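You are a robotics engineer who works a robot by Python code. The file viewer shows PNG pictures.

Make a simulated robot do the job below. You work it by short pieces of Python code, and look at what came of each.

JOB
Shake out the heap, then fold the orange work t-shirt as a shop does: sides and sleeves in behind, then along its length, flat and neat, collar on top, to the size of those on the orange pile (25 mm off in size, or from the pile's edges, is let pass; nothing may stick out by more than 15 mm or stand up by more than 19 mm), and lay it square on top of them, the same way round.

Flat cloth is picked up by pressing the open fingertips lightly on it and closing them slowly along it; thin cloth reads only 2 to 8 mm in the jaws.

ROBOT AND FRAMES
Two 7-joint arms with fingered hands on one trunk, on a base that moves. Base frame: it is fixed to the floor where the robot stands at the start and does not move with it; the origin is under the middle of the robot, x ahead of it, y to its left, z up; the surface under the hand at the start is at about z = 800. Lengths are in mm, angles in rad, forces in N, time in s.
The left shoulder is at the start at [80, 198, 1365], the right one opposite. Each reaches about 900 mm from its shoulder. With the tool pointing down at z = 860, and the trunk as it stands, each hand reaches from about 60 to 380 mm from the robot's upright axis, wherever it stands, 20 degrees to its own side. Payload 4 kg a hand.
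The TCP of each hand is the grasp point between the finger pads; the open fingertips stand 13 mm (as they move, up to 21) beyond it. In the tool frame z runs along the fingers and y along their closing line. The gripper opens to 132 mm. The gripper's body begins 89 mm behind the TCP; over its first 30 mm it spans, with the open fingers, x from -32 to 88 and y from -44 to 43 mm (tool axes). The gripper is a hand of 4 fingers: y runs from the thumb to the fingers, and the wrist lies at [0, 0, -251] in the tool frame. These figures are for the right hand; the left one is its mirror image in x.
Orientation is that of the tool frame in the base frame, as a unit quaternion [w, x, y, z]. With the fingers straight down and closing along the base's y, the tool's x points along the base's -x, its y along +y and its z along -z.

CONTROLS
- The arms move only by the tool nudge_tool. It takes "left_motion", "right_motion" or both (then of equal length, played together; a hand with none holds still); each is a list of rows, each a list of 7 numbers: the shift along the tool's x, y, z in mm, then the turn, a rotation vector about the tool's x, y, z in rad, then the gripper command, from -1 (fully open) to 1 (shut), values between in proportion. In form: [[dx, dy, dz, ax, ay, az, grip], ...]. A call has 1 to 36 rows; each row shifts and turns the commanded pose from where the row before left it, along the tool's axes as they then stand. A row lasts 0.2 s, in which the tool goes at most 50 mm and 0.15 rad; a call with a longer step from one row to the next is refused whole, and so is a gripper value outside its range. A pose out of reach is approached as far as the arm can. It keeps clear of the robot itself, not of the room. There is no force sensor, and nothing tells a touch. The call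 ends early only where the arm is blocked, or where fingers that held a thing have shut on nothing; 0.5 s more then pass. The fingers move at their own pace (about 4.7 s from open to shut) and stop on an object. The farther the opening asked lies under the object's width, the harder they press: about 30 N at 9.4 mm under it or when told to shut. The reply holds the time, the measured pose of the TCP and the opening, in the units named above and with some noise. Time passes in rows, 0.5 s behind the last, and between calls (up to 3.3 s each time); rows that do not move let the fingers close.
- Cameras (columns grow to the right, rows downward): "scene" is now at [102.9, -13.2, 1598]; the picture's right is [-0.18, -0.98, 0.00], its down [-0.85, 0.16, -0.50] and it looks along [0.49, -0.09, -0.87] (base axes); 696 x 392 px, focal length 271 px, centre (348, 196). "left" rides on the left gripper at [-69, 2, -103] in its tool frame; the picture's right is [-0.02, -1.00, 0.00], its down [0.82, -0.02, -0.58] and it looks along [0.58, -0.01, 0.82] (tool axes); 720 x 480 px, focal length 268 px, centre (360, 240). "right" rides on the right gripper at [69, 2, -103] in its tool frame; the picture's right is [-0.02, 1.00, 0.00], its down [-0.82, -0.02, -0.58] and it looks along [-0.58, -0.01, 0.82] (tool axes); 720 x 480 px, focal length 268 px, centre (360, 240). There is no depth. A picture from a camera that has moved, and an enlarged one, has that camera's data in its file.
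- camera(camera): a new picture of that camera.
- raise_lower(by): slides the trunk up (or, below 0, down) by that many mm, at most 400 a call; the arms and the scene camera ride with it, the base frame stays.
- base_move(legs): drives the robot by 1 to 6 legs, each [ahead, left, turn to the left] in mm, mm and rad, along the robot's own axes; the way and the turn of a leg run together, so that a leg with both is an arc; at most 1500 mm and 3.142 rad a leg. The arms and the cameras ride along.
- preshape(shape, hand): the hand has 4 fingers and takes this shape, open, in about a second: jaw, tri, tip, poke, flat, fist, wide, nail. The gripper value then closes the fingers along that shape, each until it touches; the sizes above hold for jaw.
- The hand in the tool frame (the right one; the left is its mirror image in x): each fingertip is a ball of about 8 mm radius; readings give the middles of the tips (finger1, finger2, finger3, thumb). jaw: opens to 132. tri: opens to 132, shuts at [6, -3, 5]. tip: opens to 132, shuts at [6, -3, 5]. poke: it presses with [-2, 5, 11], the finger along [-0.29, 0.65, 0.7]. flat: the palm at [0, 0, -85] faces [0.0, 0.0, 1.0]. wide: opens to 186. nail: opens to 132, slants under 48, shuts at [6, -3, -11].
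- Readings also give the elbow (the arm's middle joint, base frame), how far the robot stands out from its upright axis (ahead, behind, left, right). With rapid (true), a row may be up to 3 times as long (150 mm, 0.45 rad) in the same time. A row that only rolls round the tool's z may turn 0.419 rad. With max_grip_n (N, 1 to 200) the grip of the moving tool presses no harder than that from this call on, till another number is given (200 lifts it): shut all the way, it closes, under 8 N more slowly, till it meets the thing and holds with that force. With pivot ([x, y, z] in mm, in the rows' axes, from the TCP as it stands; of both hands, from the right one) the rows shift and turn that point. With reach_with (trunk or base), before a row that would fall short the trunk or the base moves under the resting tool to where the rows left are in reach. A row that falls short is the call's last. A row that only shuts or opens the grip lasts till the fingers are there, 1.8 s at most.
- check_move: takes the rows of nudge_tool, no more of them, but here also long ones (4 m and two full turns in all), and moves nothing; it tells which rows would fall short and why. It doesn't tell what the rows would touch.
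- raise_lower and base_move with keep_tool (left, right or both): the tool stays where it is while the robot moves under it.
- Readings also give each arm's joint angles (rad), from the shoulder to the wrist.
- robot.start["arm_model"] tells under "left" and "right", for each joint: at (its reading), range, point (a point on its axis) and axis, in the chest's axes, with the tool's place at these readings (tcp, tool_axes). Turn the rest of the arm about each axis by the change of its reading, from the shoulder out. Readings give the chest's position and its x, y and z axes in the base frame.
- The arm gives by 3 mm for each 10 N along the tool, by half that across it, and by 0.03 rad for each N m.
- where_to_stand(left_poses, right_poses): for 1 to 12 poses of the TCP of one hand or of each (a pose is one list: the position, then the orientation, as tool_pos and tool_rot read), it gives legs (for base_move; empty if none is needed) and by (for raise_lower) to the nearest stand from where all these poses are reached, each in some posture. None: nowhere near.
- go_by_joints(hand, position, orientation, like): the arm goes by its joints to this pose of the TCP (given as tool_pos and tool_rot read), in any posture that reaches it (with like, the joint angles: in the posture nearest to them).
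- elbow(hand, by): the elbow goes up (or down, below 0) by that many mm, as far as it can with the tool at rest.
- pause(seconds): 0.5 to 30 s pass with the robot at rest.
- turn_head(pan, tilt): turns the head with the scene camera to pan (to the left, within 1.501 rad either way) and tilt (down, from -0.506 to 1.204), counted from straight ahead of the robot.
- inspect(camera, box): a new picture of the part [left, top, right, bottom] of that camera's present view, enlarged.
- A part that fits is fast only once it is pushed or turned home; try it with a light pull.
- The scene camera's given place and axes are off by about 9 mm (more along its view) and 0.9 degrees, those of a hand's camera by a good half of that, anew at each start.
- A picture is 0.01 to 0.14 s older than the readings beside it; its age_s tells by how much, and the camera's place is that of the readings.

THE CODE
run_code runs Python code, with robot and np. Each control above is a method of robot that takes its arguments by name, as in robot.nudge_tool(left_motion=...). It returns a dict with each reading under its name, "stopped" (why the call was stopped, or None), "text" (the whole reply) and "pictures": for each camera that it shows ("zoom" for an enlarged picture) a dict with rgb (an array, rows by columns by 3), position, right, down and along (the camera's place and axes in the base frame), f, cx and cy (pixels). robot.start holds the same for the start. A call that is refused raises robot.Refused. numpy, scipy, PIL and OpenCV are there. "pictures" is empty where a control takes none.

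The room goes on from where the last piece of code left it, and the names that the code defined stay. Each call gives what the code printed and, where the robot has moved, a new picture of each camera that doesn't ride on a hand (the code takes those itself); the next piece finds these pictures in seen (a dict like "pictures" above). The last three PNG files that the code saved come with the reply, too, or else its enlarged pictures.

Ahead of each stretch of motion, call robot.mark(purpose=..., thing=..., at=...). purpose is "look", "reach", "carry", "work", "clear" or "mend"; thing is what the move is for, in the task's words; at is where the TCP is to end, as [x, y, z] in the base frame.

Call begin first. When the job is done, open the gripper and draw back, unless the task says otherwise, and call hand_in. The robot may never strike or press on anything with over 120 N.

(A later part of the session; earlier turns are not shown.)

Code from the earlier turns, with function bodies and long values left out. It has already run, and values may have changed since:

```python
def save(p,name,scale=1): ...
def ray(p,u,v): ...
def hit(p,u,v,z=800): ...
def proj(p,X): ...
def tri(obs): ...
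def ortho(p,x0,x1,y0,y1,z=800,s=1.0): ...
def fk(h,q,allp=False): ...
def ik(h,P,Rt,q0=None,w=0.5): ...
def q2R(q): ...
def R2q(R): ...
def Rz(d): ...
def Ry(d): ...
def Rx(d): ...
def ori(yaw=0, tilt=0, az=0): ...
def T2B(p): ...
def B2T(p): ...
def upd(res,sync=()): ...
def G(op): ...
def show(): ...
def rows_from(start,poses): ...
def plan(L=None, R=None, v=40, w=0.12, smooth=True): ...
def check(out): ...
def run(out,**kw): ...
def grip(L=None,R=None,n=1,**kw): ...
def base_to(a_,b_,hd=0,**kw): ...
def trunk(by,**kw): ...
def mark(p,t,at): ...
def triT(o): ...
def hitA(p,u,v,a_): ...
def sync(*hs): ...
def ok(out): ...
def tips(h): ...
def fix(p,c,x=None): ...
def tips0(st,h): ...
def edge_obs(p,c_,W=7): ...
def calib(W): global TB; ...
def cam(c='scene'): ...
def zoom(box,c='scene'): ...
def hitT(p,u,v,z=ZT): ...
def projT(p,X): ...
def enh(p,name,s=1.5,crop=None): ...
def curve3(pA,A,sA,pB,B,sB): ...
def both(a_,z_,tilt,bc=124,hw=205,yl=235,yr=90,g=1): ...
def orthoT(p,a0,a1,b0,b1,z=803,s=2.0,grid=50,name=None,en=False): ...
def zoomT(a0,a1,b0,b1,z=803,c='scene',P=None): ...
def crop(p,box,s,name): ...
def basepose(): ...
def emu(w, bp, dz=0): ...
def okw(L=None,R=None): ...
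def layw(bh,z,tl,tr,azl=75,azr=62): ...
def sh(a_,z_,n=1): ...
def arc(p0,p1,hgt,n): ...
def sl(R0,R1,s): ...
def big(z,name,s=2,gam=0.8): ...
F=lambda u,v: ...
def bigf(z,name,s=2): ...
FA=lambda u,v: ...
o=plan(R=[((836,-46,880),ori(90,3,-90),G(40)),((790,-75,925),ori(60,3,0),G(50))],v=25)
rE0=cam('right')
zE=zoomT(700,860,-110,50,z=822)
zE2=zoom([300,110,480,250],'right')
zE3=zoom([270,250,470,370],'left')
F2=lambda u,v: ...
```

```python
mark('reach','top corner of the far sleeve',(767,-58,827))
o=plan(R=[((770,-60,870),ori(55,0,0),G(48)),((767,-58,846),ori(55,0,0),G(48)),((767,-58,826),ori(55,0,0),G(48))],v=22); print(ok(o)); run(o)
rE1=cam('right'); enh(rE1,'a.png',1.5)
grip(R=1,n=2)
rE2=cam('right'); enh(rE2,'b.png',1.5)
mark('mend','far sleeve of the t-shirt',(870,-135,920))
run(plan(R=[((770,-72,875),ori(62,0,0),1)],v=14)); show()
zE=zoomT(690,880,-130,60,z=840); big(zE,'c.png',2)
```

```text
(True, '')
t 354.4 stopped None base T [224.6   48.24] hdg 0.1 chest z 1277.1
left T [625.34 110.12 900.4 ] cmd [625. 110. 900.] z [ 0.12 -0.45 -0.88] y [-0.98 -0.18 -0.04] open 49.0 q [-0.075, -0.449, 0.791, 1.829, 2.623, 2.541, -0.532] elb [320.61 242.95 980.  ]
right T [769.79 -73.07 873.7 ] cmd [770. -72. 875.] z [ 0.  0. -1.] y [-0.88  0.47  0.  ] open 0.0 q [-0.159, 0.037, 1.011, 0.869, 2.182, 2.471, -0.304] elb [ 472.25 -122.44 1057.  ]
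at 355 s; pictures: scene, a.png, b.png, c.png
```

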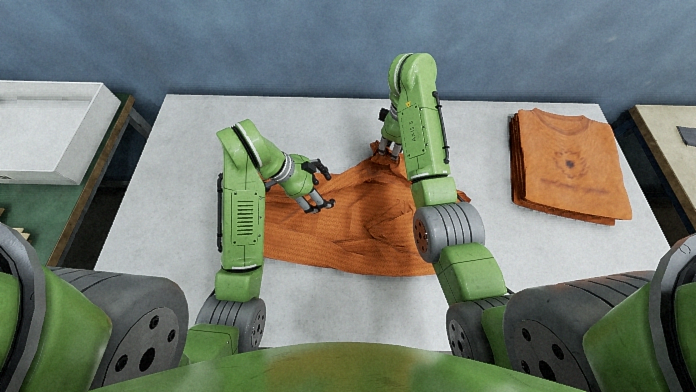

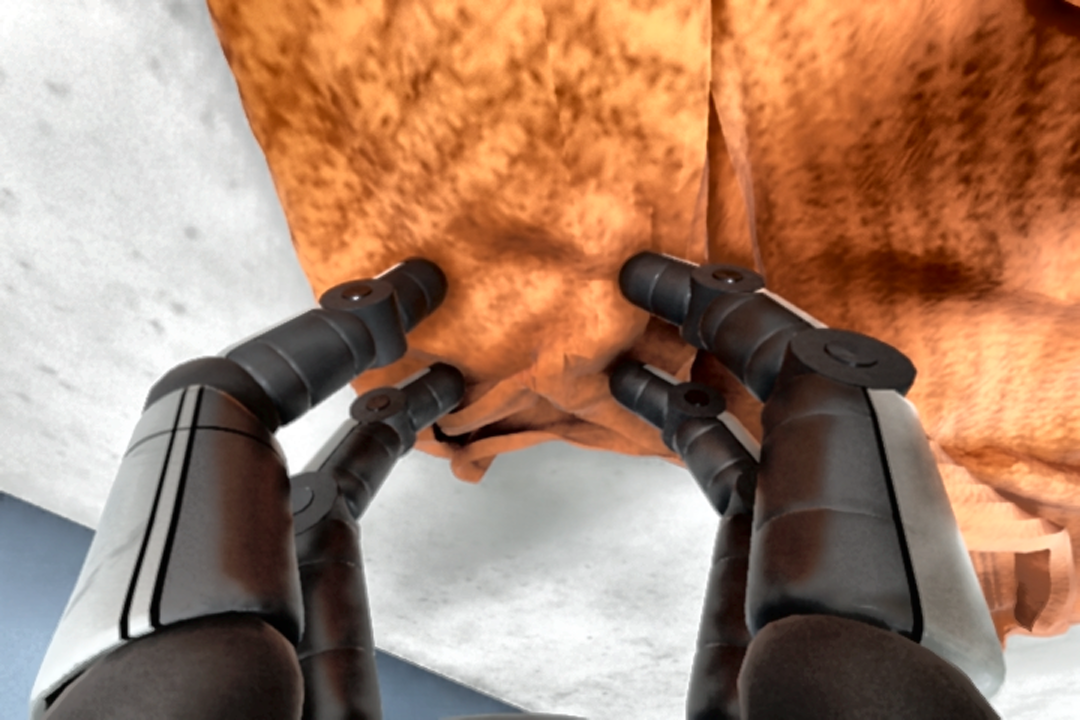

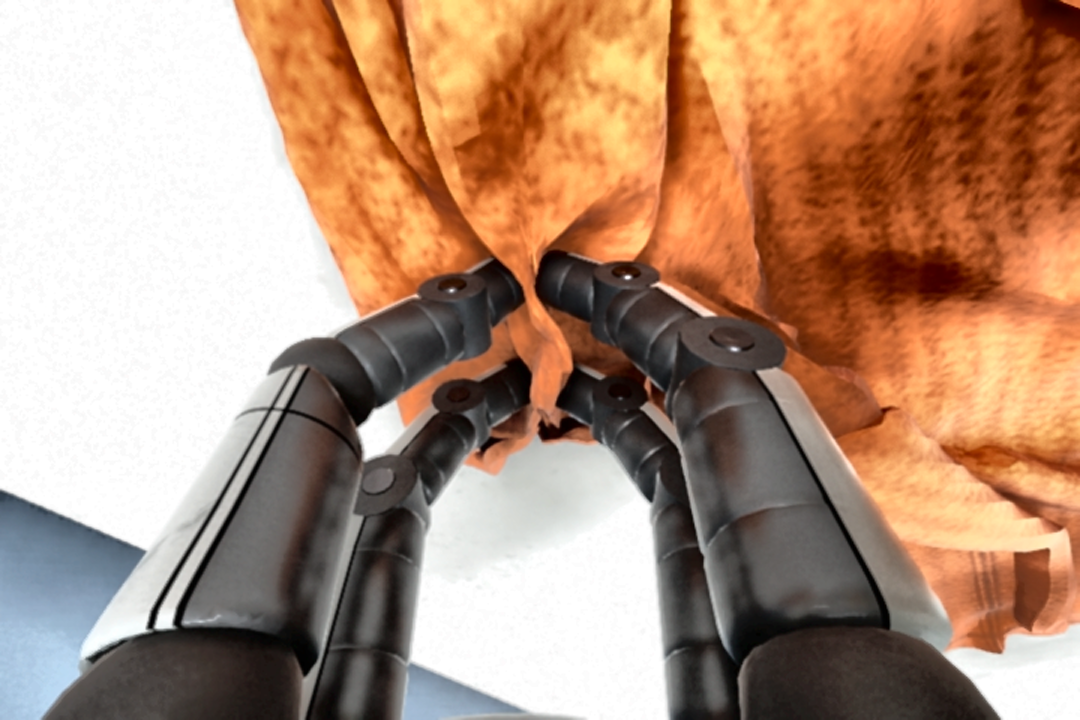

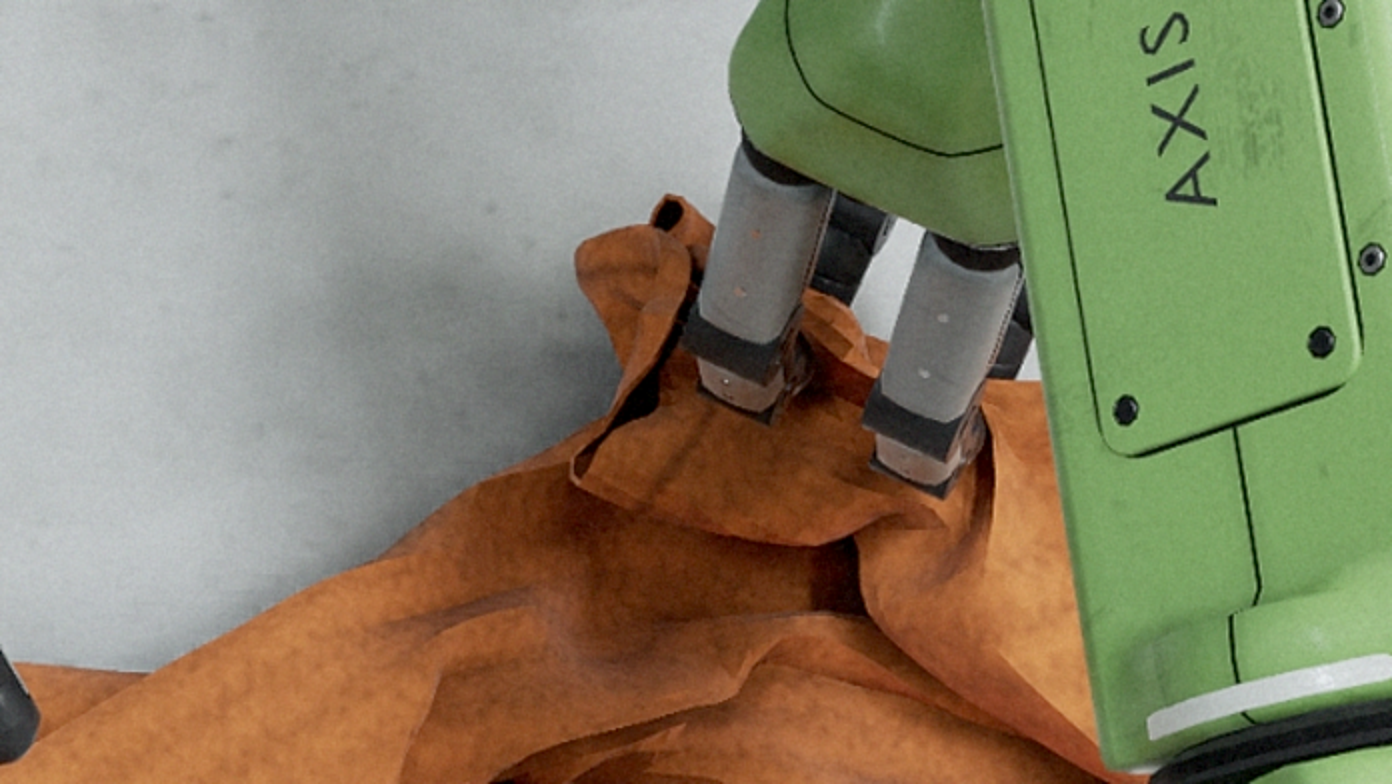

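```python
o=plan(R=[((780,-100,935),ori(75,8,-60),1),((800,-125,975),ori(88,15,-70),1)],v=20); print(ok(o)); run(o); show()
bigf(zoom([220,200,540,412],'left'),'a.png')
rE3=cam('right'); enh(rE3,'b.png',1.5)
zE=zoomT(560,900,-320,120,z=850); big(zE,'c.png',2)
```

```text
(True, '')
t 357.2 stopped None base T [224.6   48.24] hdg 0.1 chest z 1277.1
left T [625.3  110.21 900.5 ] cmd [625. 110. 900.] z [ 0.12 -0.45 -0.88] y [-0.98 -0.18 -0.04] open 49.0 q [-0.075, -0.449, 0.791, 1.831, 2.623, 2.541, -0.532] elb [320.61 242.95 980.  ]
right T [ 799.84 -126.32  973.5 ] cmd [ 800. -125.  975.] z [ 0.09 -0.25 -0.97] y [-0.99  0.03 -0.1 ] open 0.0 q [-0.175, 0.087, 1.347, 0.567, 1.854, 2.529, -0.895] elb [ 488.29 -116.81 1123.  ]
at 358 s; pictures: scene, a.png, b.png, c.png
```

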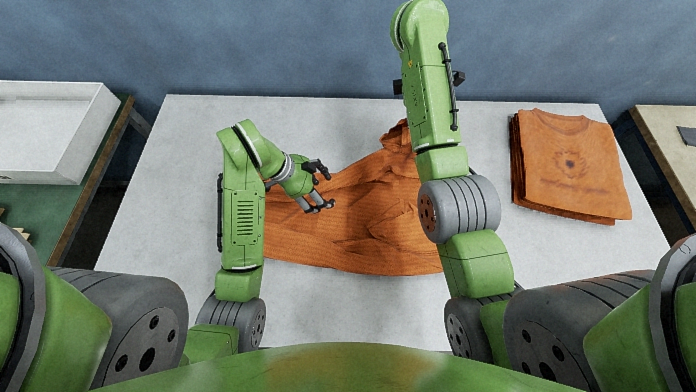

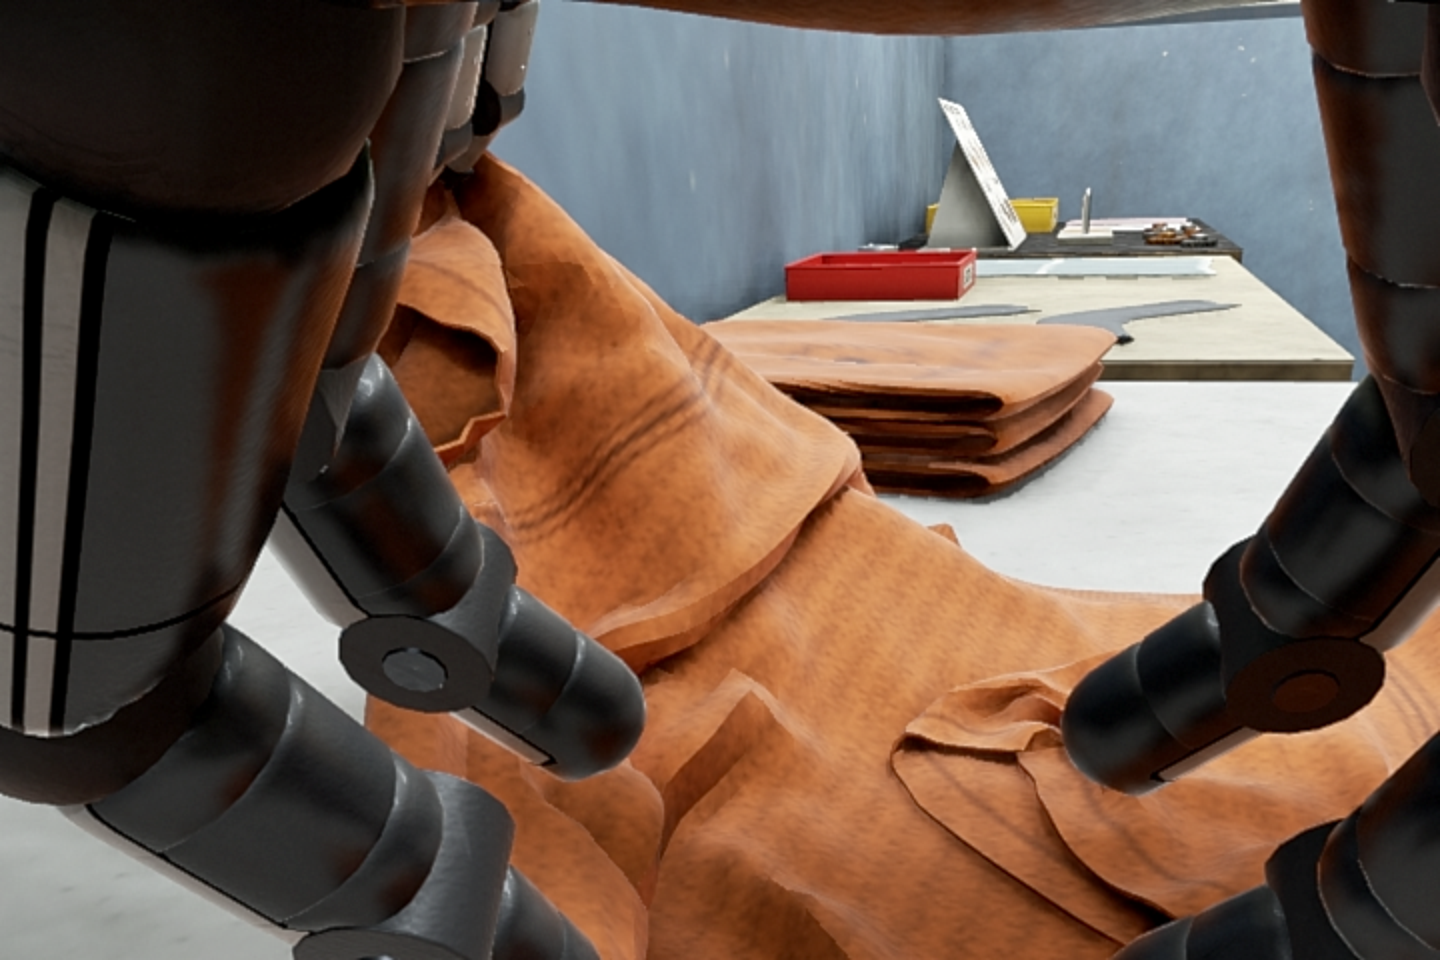

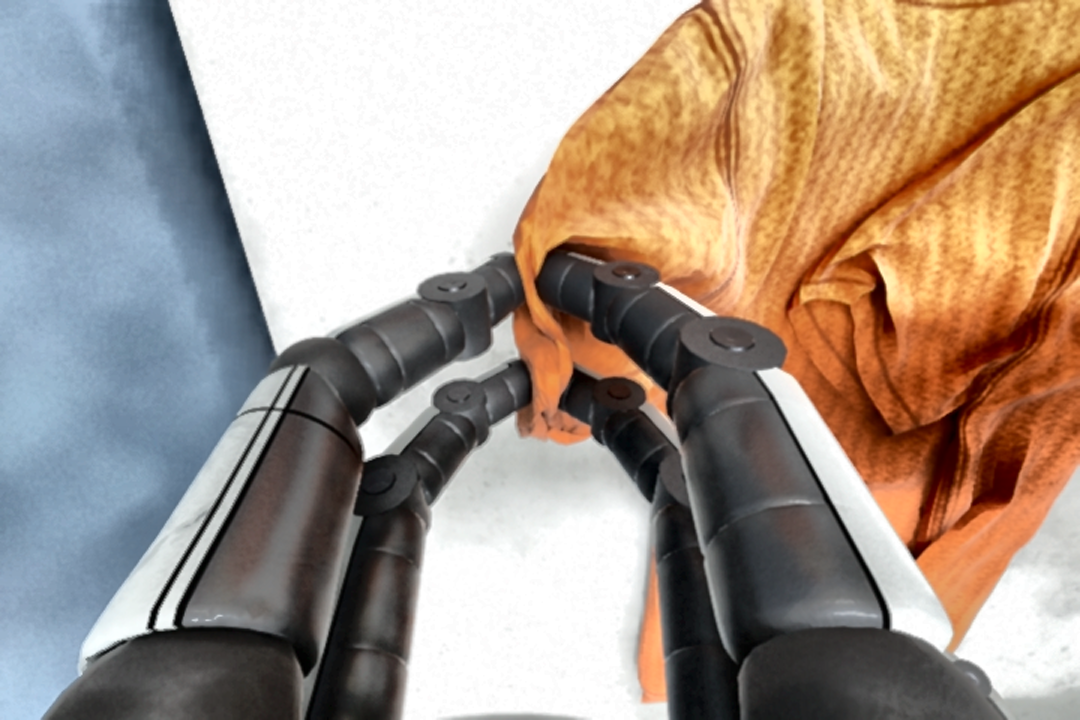

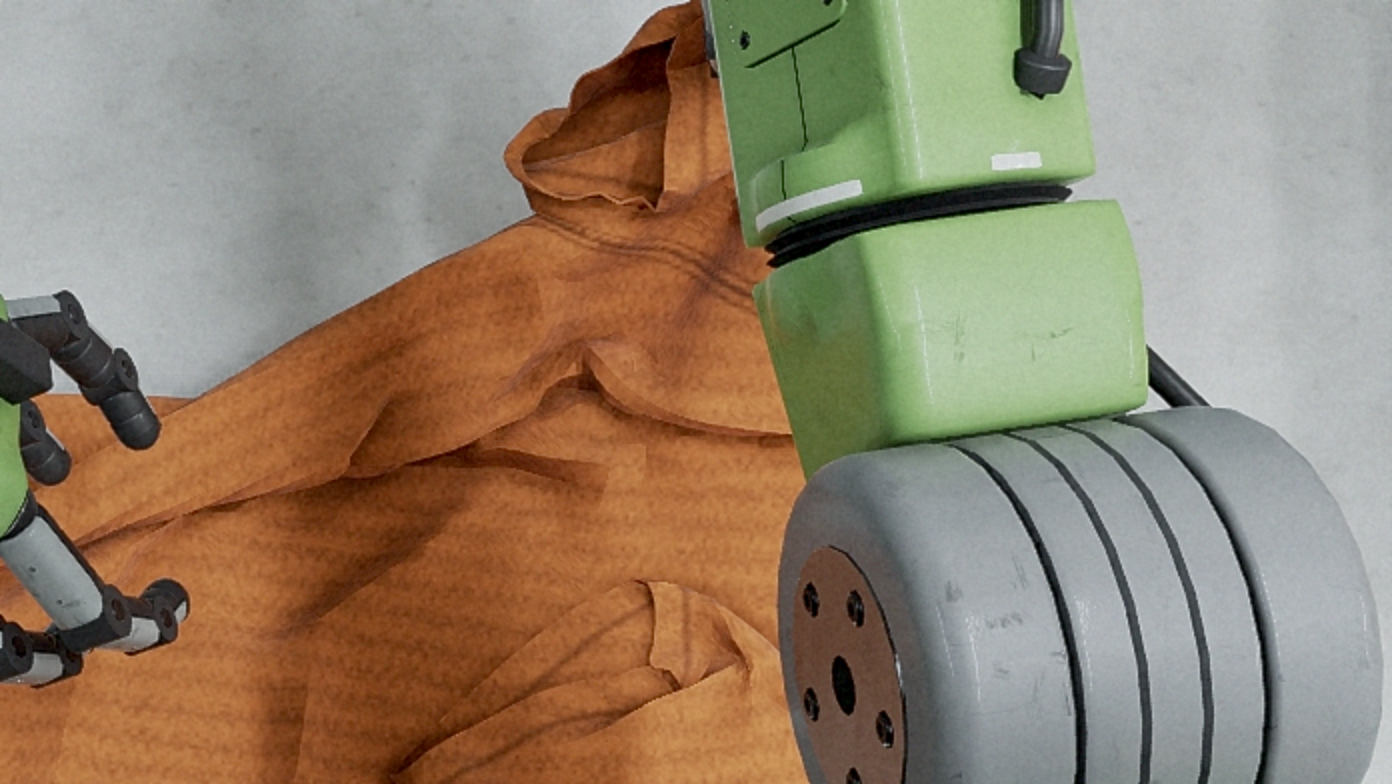

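```python
for P,R_ in [((895,-138,875),ori(90,20,-30)),((895,-138,875),ori(95,10,-45)),((895,-138,875),ori(90,30,-20)),((910,-140,850),ori(90,25,-20))]:
    print(P,ok(plan(R=[((855,-132,935),sl(ori(88,15,-70),R_,.5),1),(P,R_,1)],v=22)))
```

```text
(895, -138, 875) (True, '')
(895, -138, 875) (True, '')
(895, -138, 875) (True, '')
(910, -140, 850) (True, '')
at 358 s; pictures: scene
```

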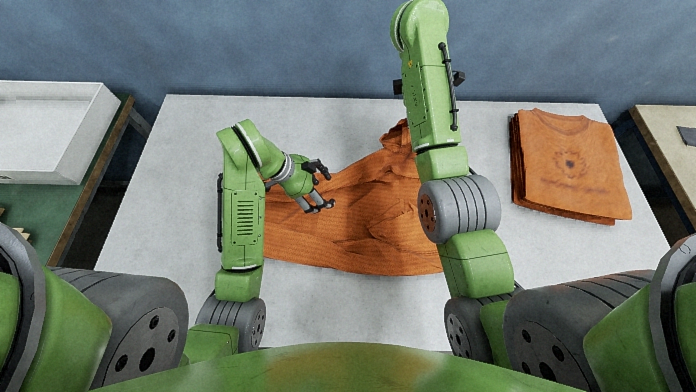

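```python
R_=ori(88,15,-55)
run(plan(R=[((855,-132,930),sl(ori(88,15,-70),R_,.5),1),((900,-138,862),R_,1)],v=22)); show()
bigf(zoom([220,200,540,412],'left'),'a.png')
rE4=cam('right'); enh(rE4,'b.png',1.5)
zE=zoomT(420,960,-330,200,z=810); orthoT(zE,420,960,-330,200,z=810,s=2,name='c.png',en=True)
```

```text
t 360.0 stopped None base T [224.6   48.24] hdg 0.1 chest z 1277.2
left T [625.71 110.25 900.3 ] cmd [625. 110. 900.] z [ 0.13 -0.46 -0.88] y [-0.98 -0.19 -0.04] open 49.0 q [-0.075, -0.45, 0.791, 1.833, 2.623, 2.541, -0.532] elb [320.28 243.9  980.  ]
right T [ 899.4  -138.52  859.9 ] cmd [ 900. -138.  862.] z [ 0.14 -0.21 -0.97] y [-0.99  0.02 -0.15] open 0.0 q [-0.11, 0.529, 0.611, 0.581, 2.278, 1.951, -0.499] elb [ 555.73 -121.74 1095.  ]
at 361 s; pictures: scene, a.png, b.png, c.png
```

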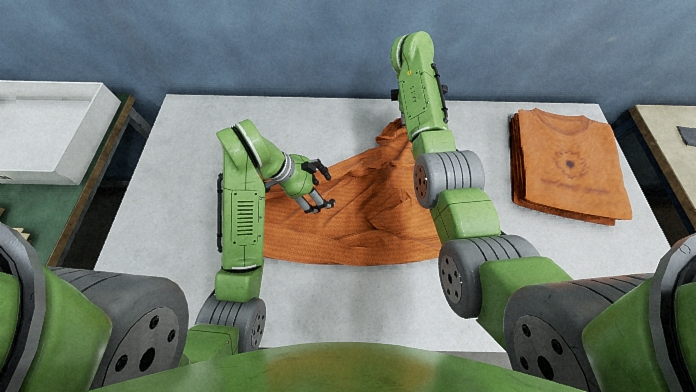

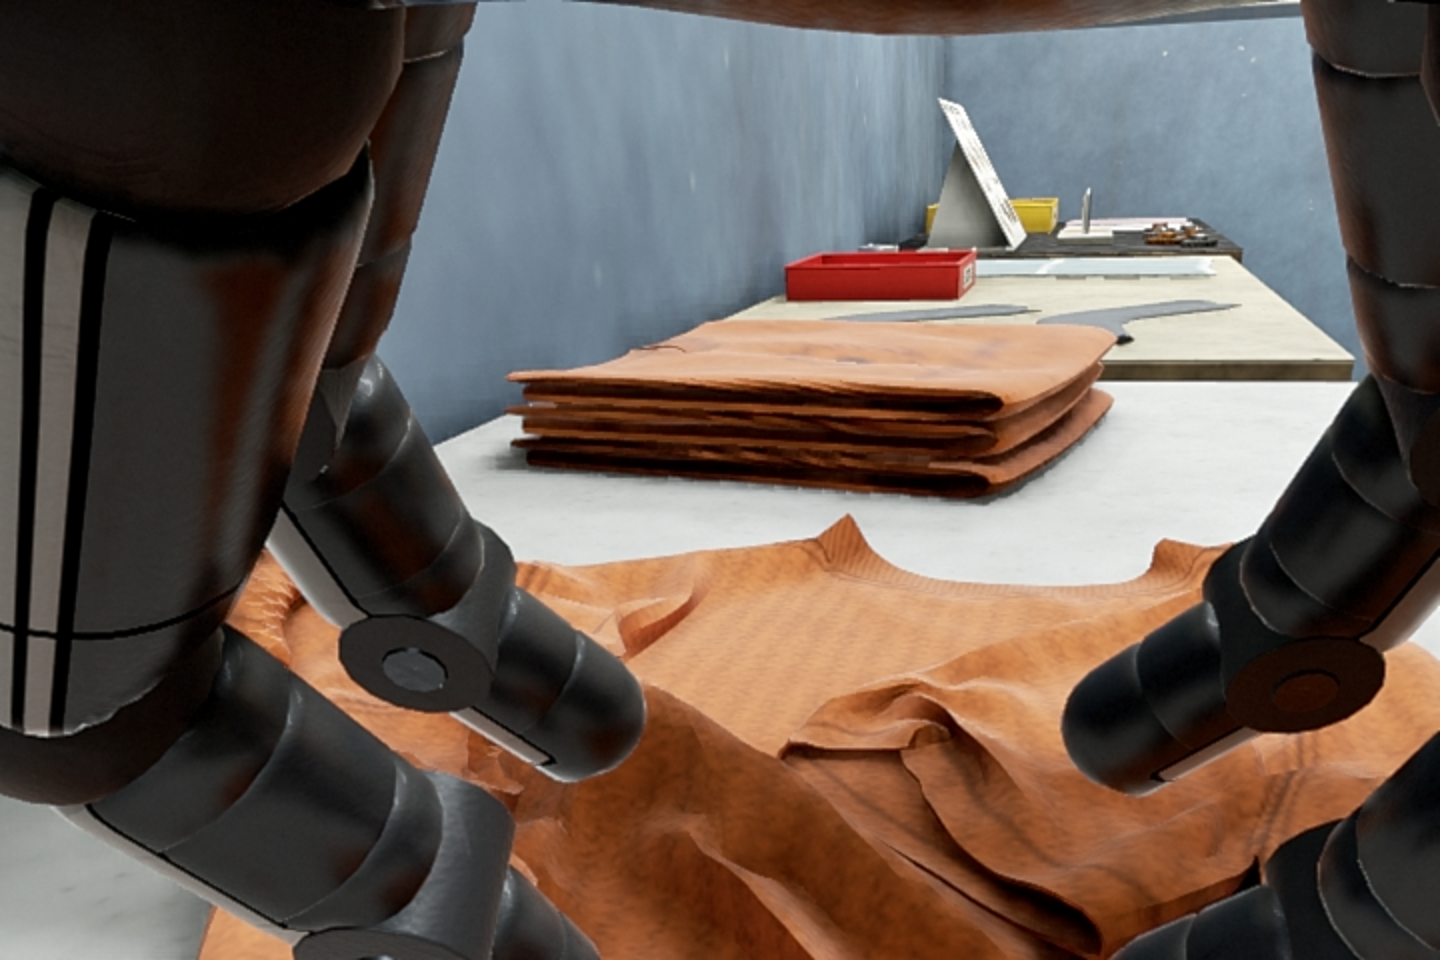

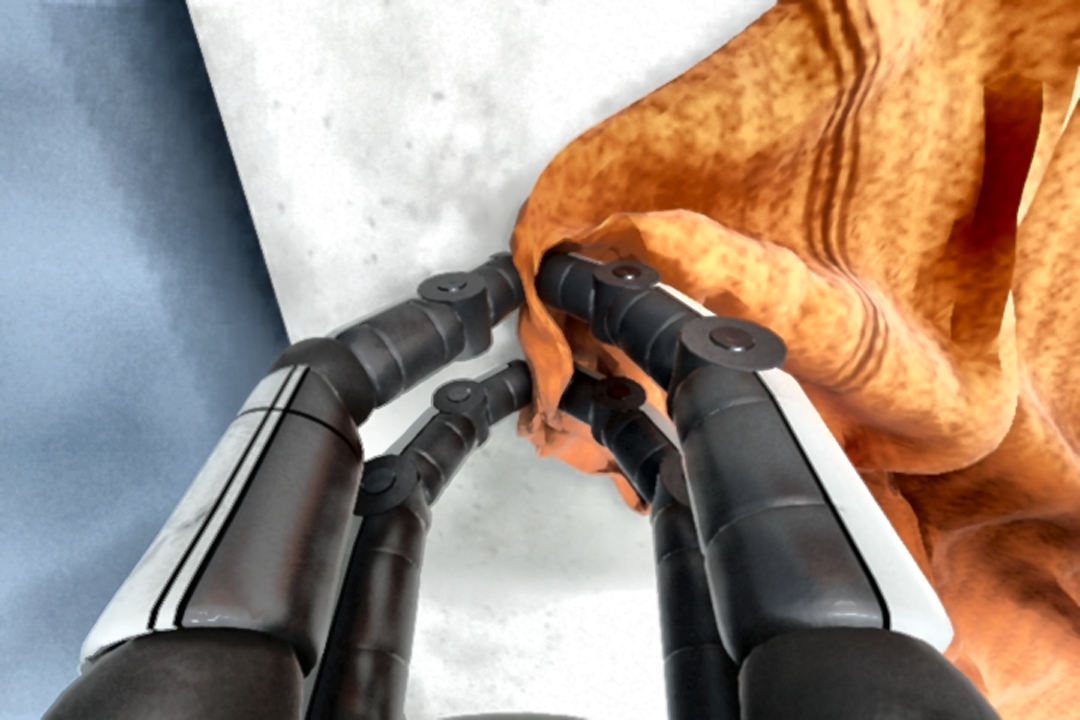

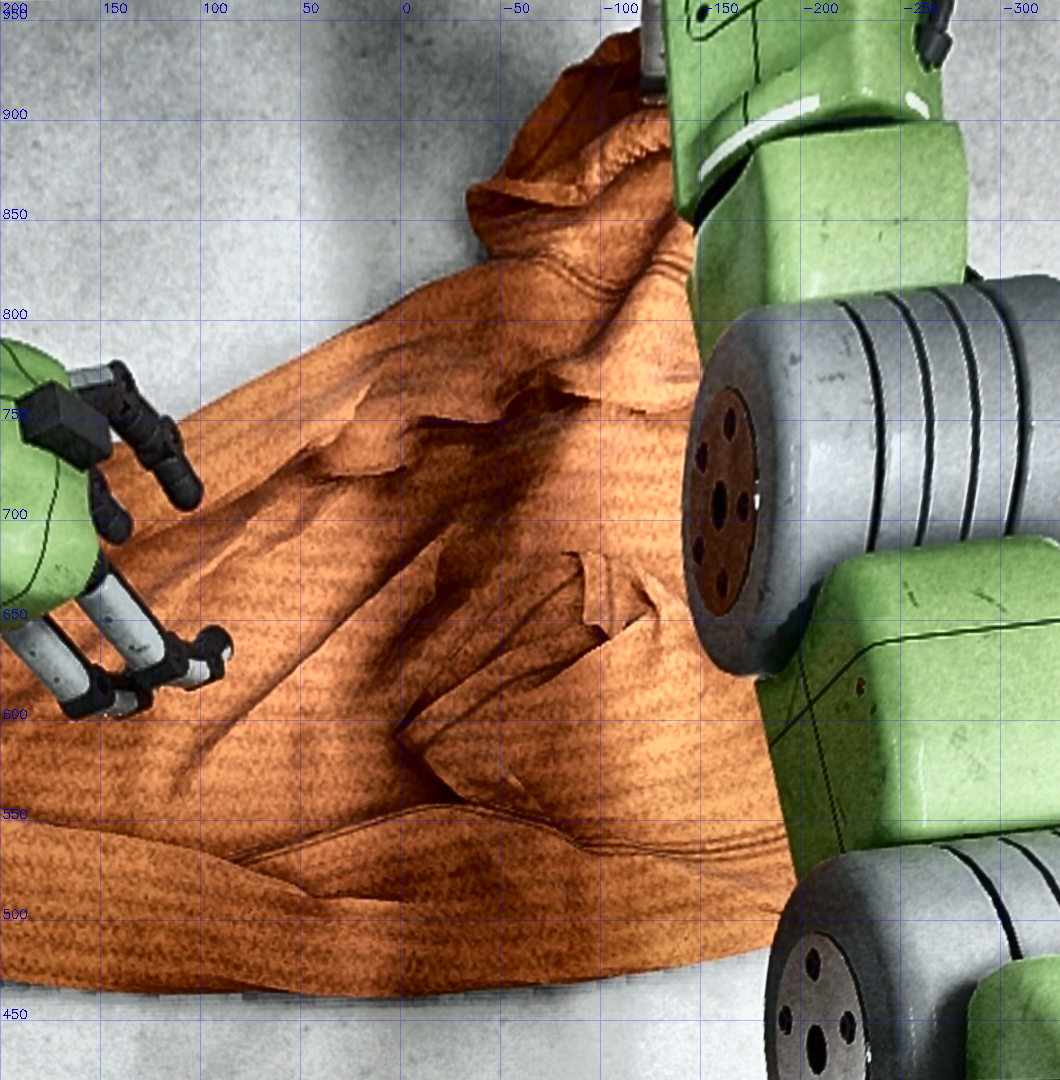

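```python
zc=zoom([220,290,420,360],'left'); bigf(zc,'a.png')
lE=cam('left'); orthoT(lE,440,820,-380,0,z=810,s=2.5,name='b.png',en=True)
for yw,tl,az in [(90,25,0),(105,25,-20),(120,25,-30),(110,35,-20),(100,40,-10),(120,40,-30)]:
    Rf=ori(yw,tl,az); R0=ori(88,15,-55)
    pts=[(872,-140,912),(812,-148,944),(750,-156,950),(690,-164,930),(642,-171,890),(616,-175,852),(612,-175,834),(585,-165,850),(570,-160,910)]
    w=[(p,sl(R0,Rf,min(1,(i+1)/6)),1) for i,p in enumerate(pts)]
    print(yw,tl,az,ok(plan(R=w,v=24)))
```

```text
90 25 0 (False, "right hand would fall short: row 19 (row 19: the arm would meet the robot's body; short by 12.0 mm and 0.0 rad; another posture of the arm reaches the")
105 25 -20 (True, '')
120 25 -30 (True, '')
110 35 -20 (True, '')
100 40 -10 (True, '')
120 40 -30 (True, '')
at 361 s; pictures: scene, a.png, b.png
```

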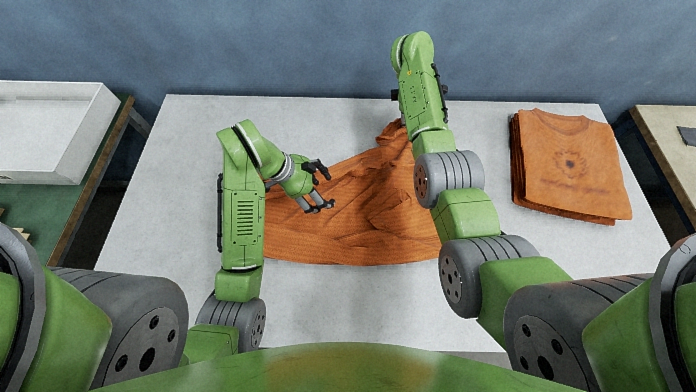

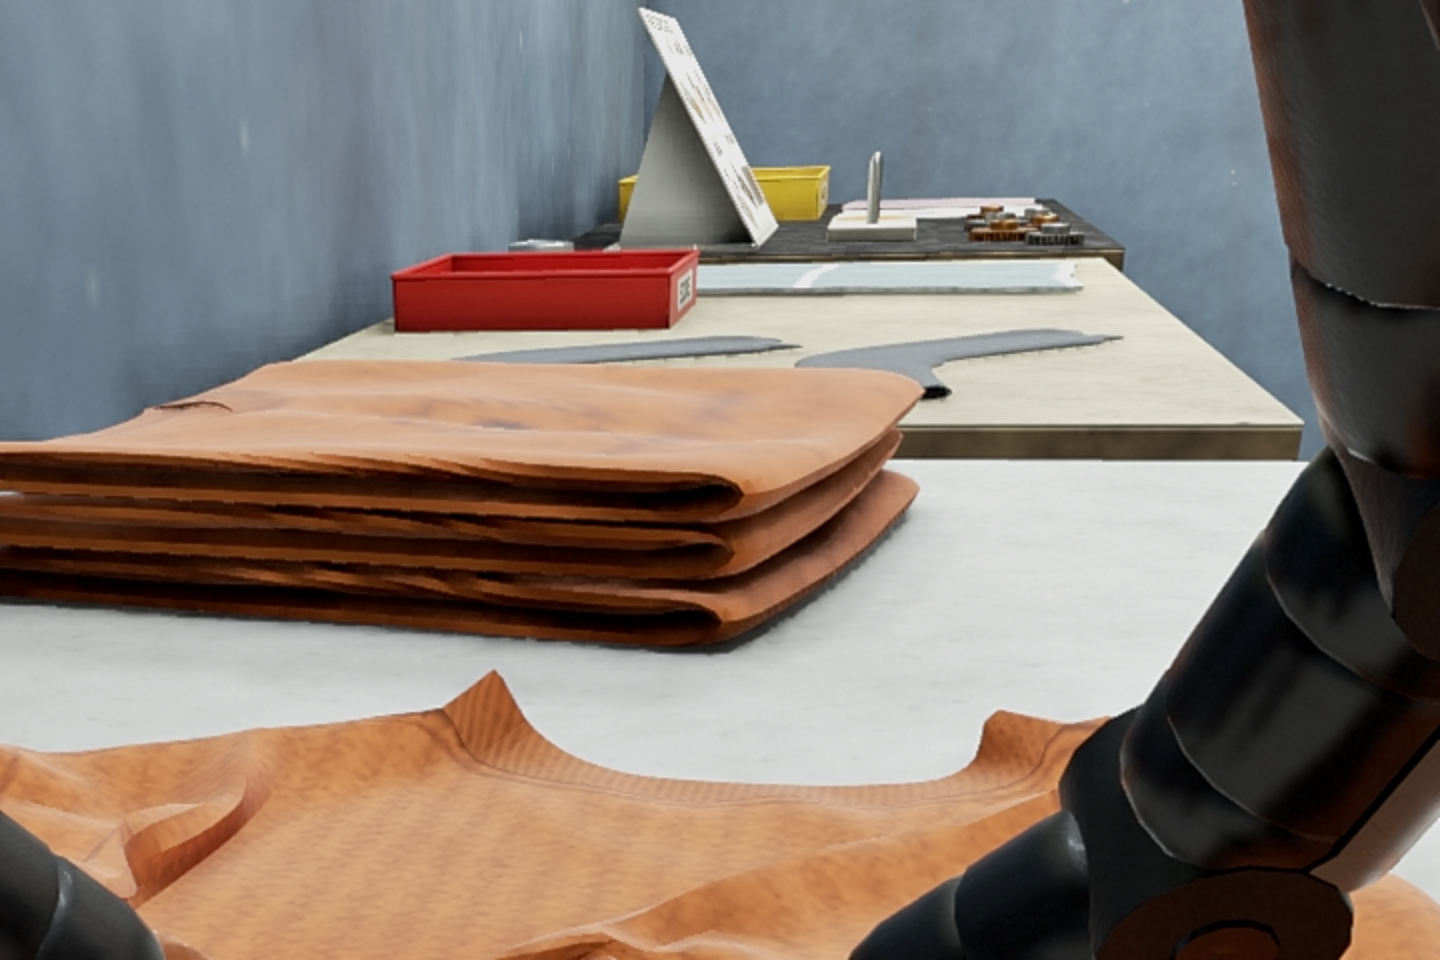

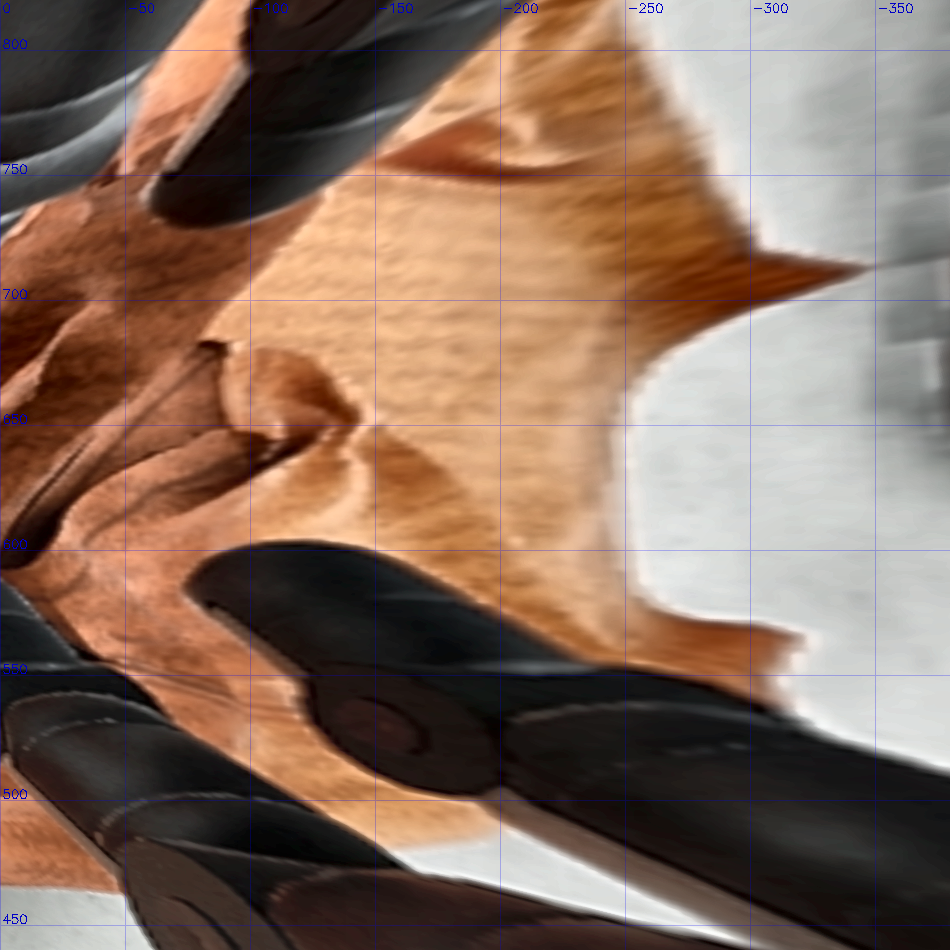

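```python
zn=zoomT(570,720,-160,20,z=815); big(zn,'a.png',2)
zl2=zoom([270,225,390,300],'left'); bigf(zl2,'b.png')
```

```text
at 361 s; pictures: a.png, b.png
```

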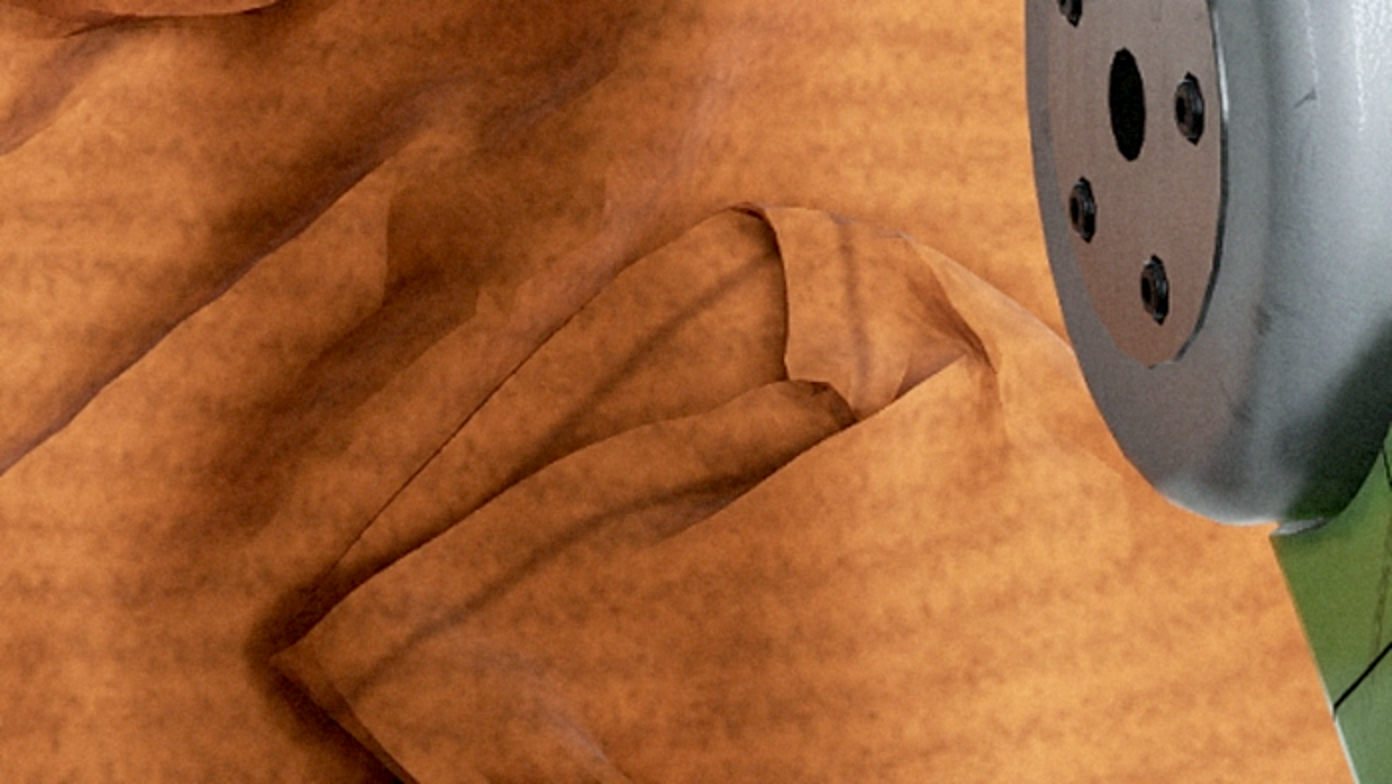

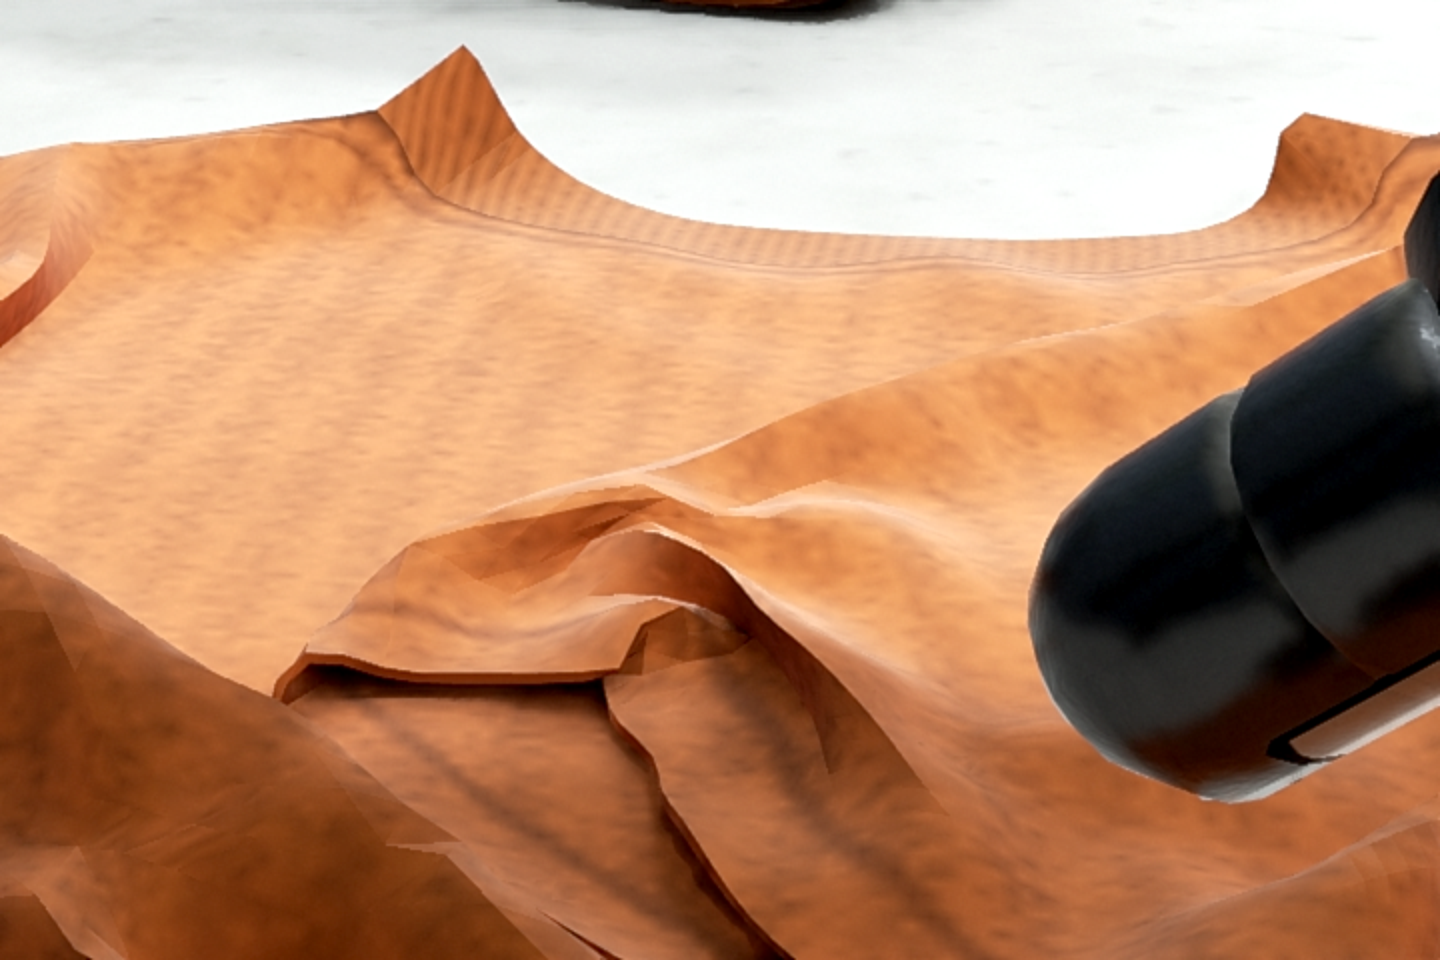

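```python
mark('work','far side and sleeve of the t-shirt',(612,-175,835))
Rf=ori(110,30,-20); R0=ori(88,15,-55)
pts=[(872,-140,912),(812,-148,946),(750,-156,954),(690,-164,934),(645,-171,892),(628,-173,866)]
w=[(p,sl(R0,Rf,min(1,(i+1)/6)),1) for i,p in enumerate(pts)]
o=plan(R=w,v=24); print(ok(o)); run(o); show()
bigf(zoom([220,180,540,392],'left'),'a.png')
rE5=cam('right'); enh(rE5,'b.png',1.5)
zE=zoomT(420,860,-330,200,z=810); orthoT(zE,420,860,-330,200,z=810,s=2,name='c.png',en=True)
```

```text
(True, '')
t 364.4 stopped None base T [224.6   48.24] hdg 0.1 chest z 1277.2
left T [624.96 109.99 900.6 ] cmd [625. 110. 900.] z [ 0.12 -0.45 -0.88] y [-0.98 -0.18 -0.04] open 49.0 q [-0.075, -0.445, 0.791, 1.826, 2.625, 2.541, -0.532] elb [321.46 243.25 980.  ]
right T [ 626.96 -173.67  865.6 ] cmd [ 628. -173.  866.] z [ 0.47 -0.17 -0.87] y [-0.84 -0.37 -0.38] open 0.0 q [-0.089, -0.937, 0.967, 1.897, 2.388, 1.745, -0.813] elb [ 211.59 -158.87 1011.  ]
at 365 s; pictures: scene, a.png, b.png, c.png
```

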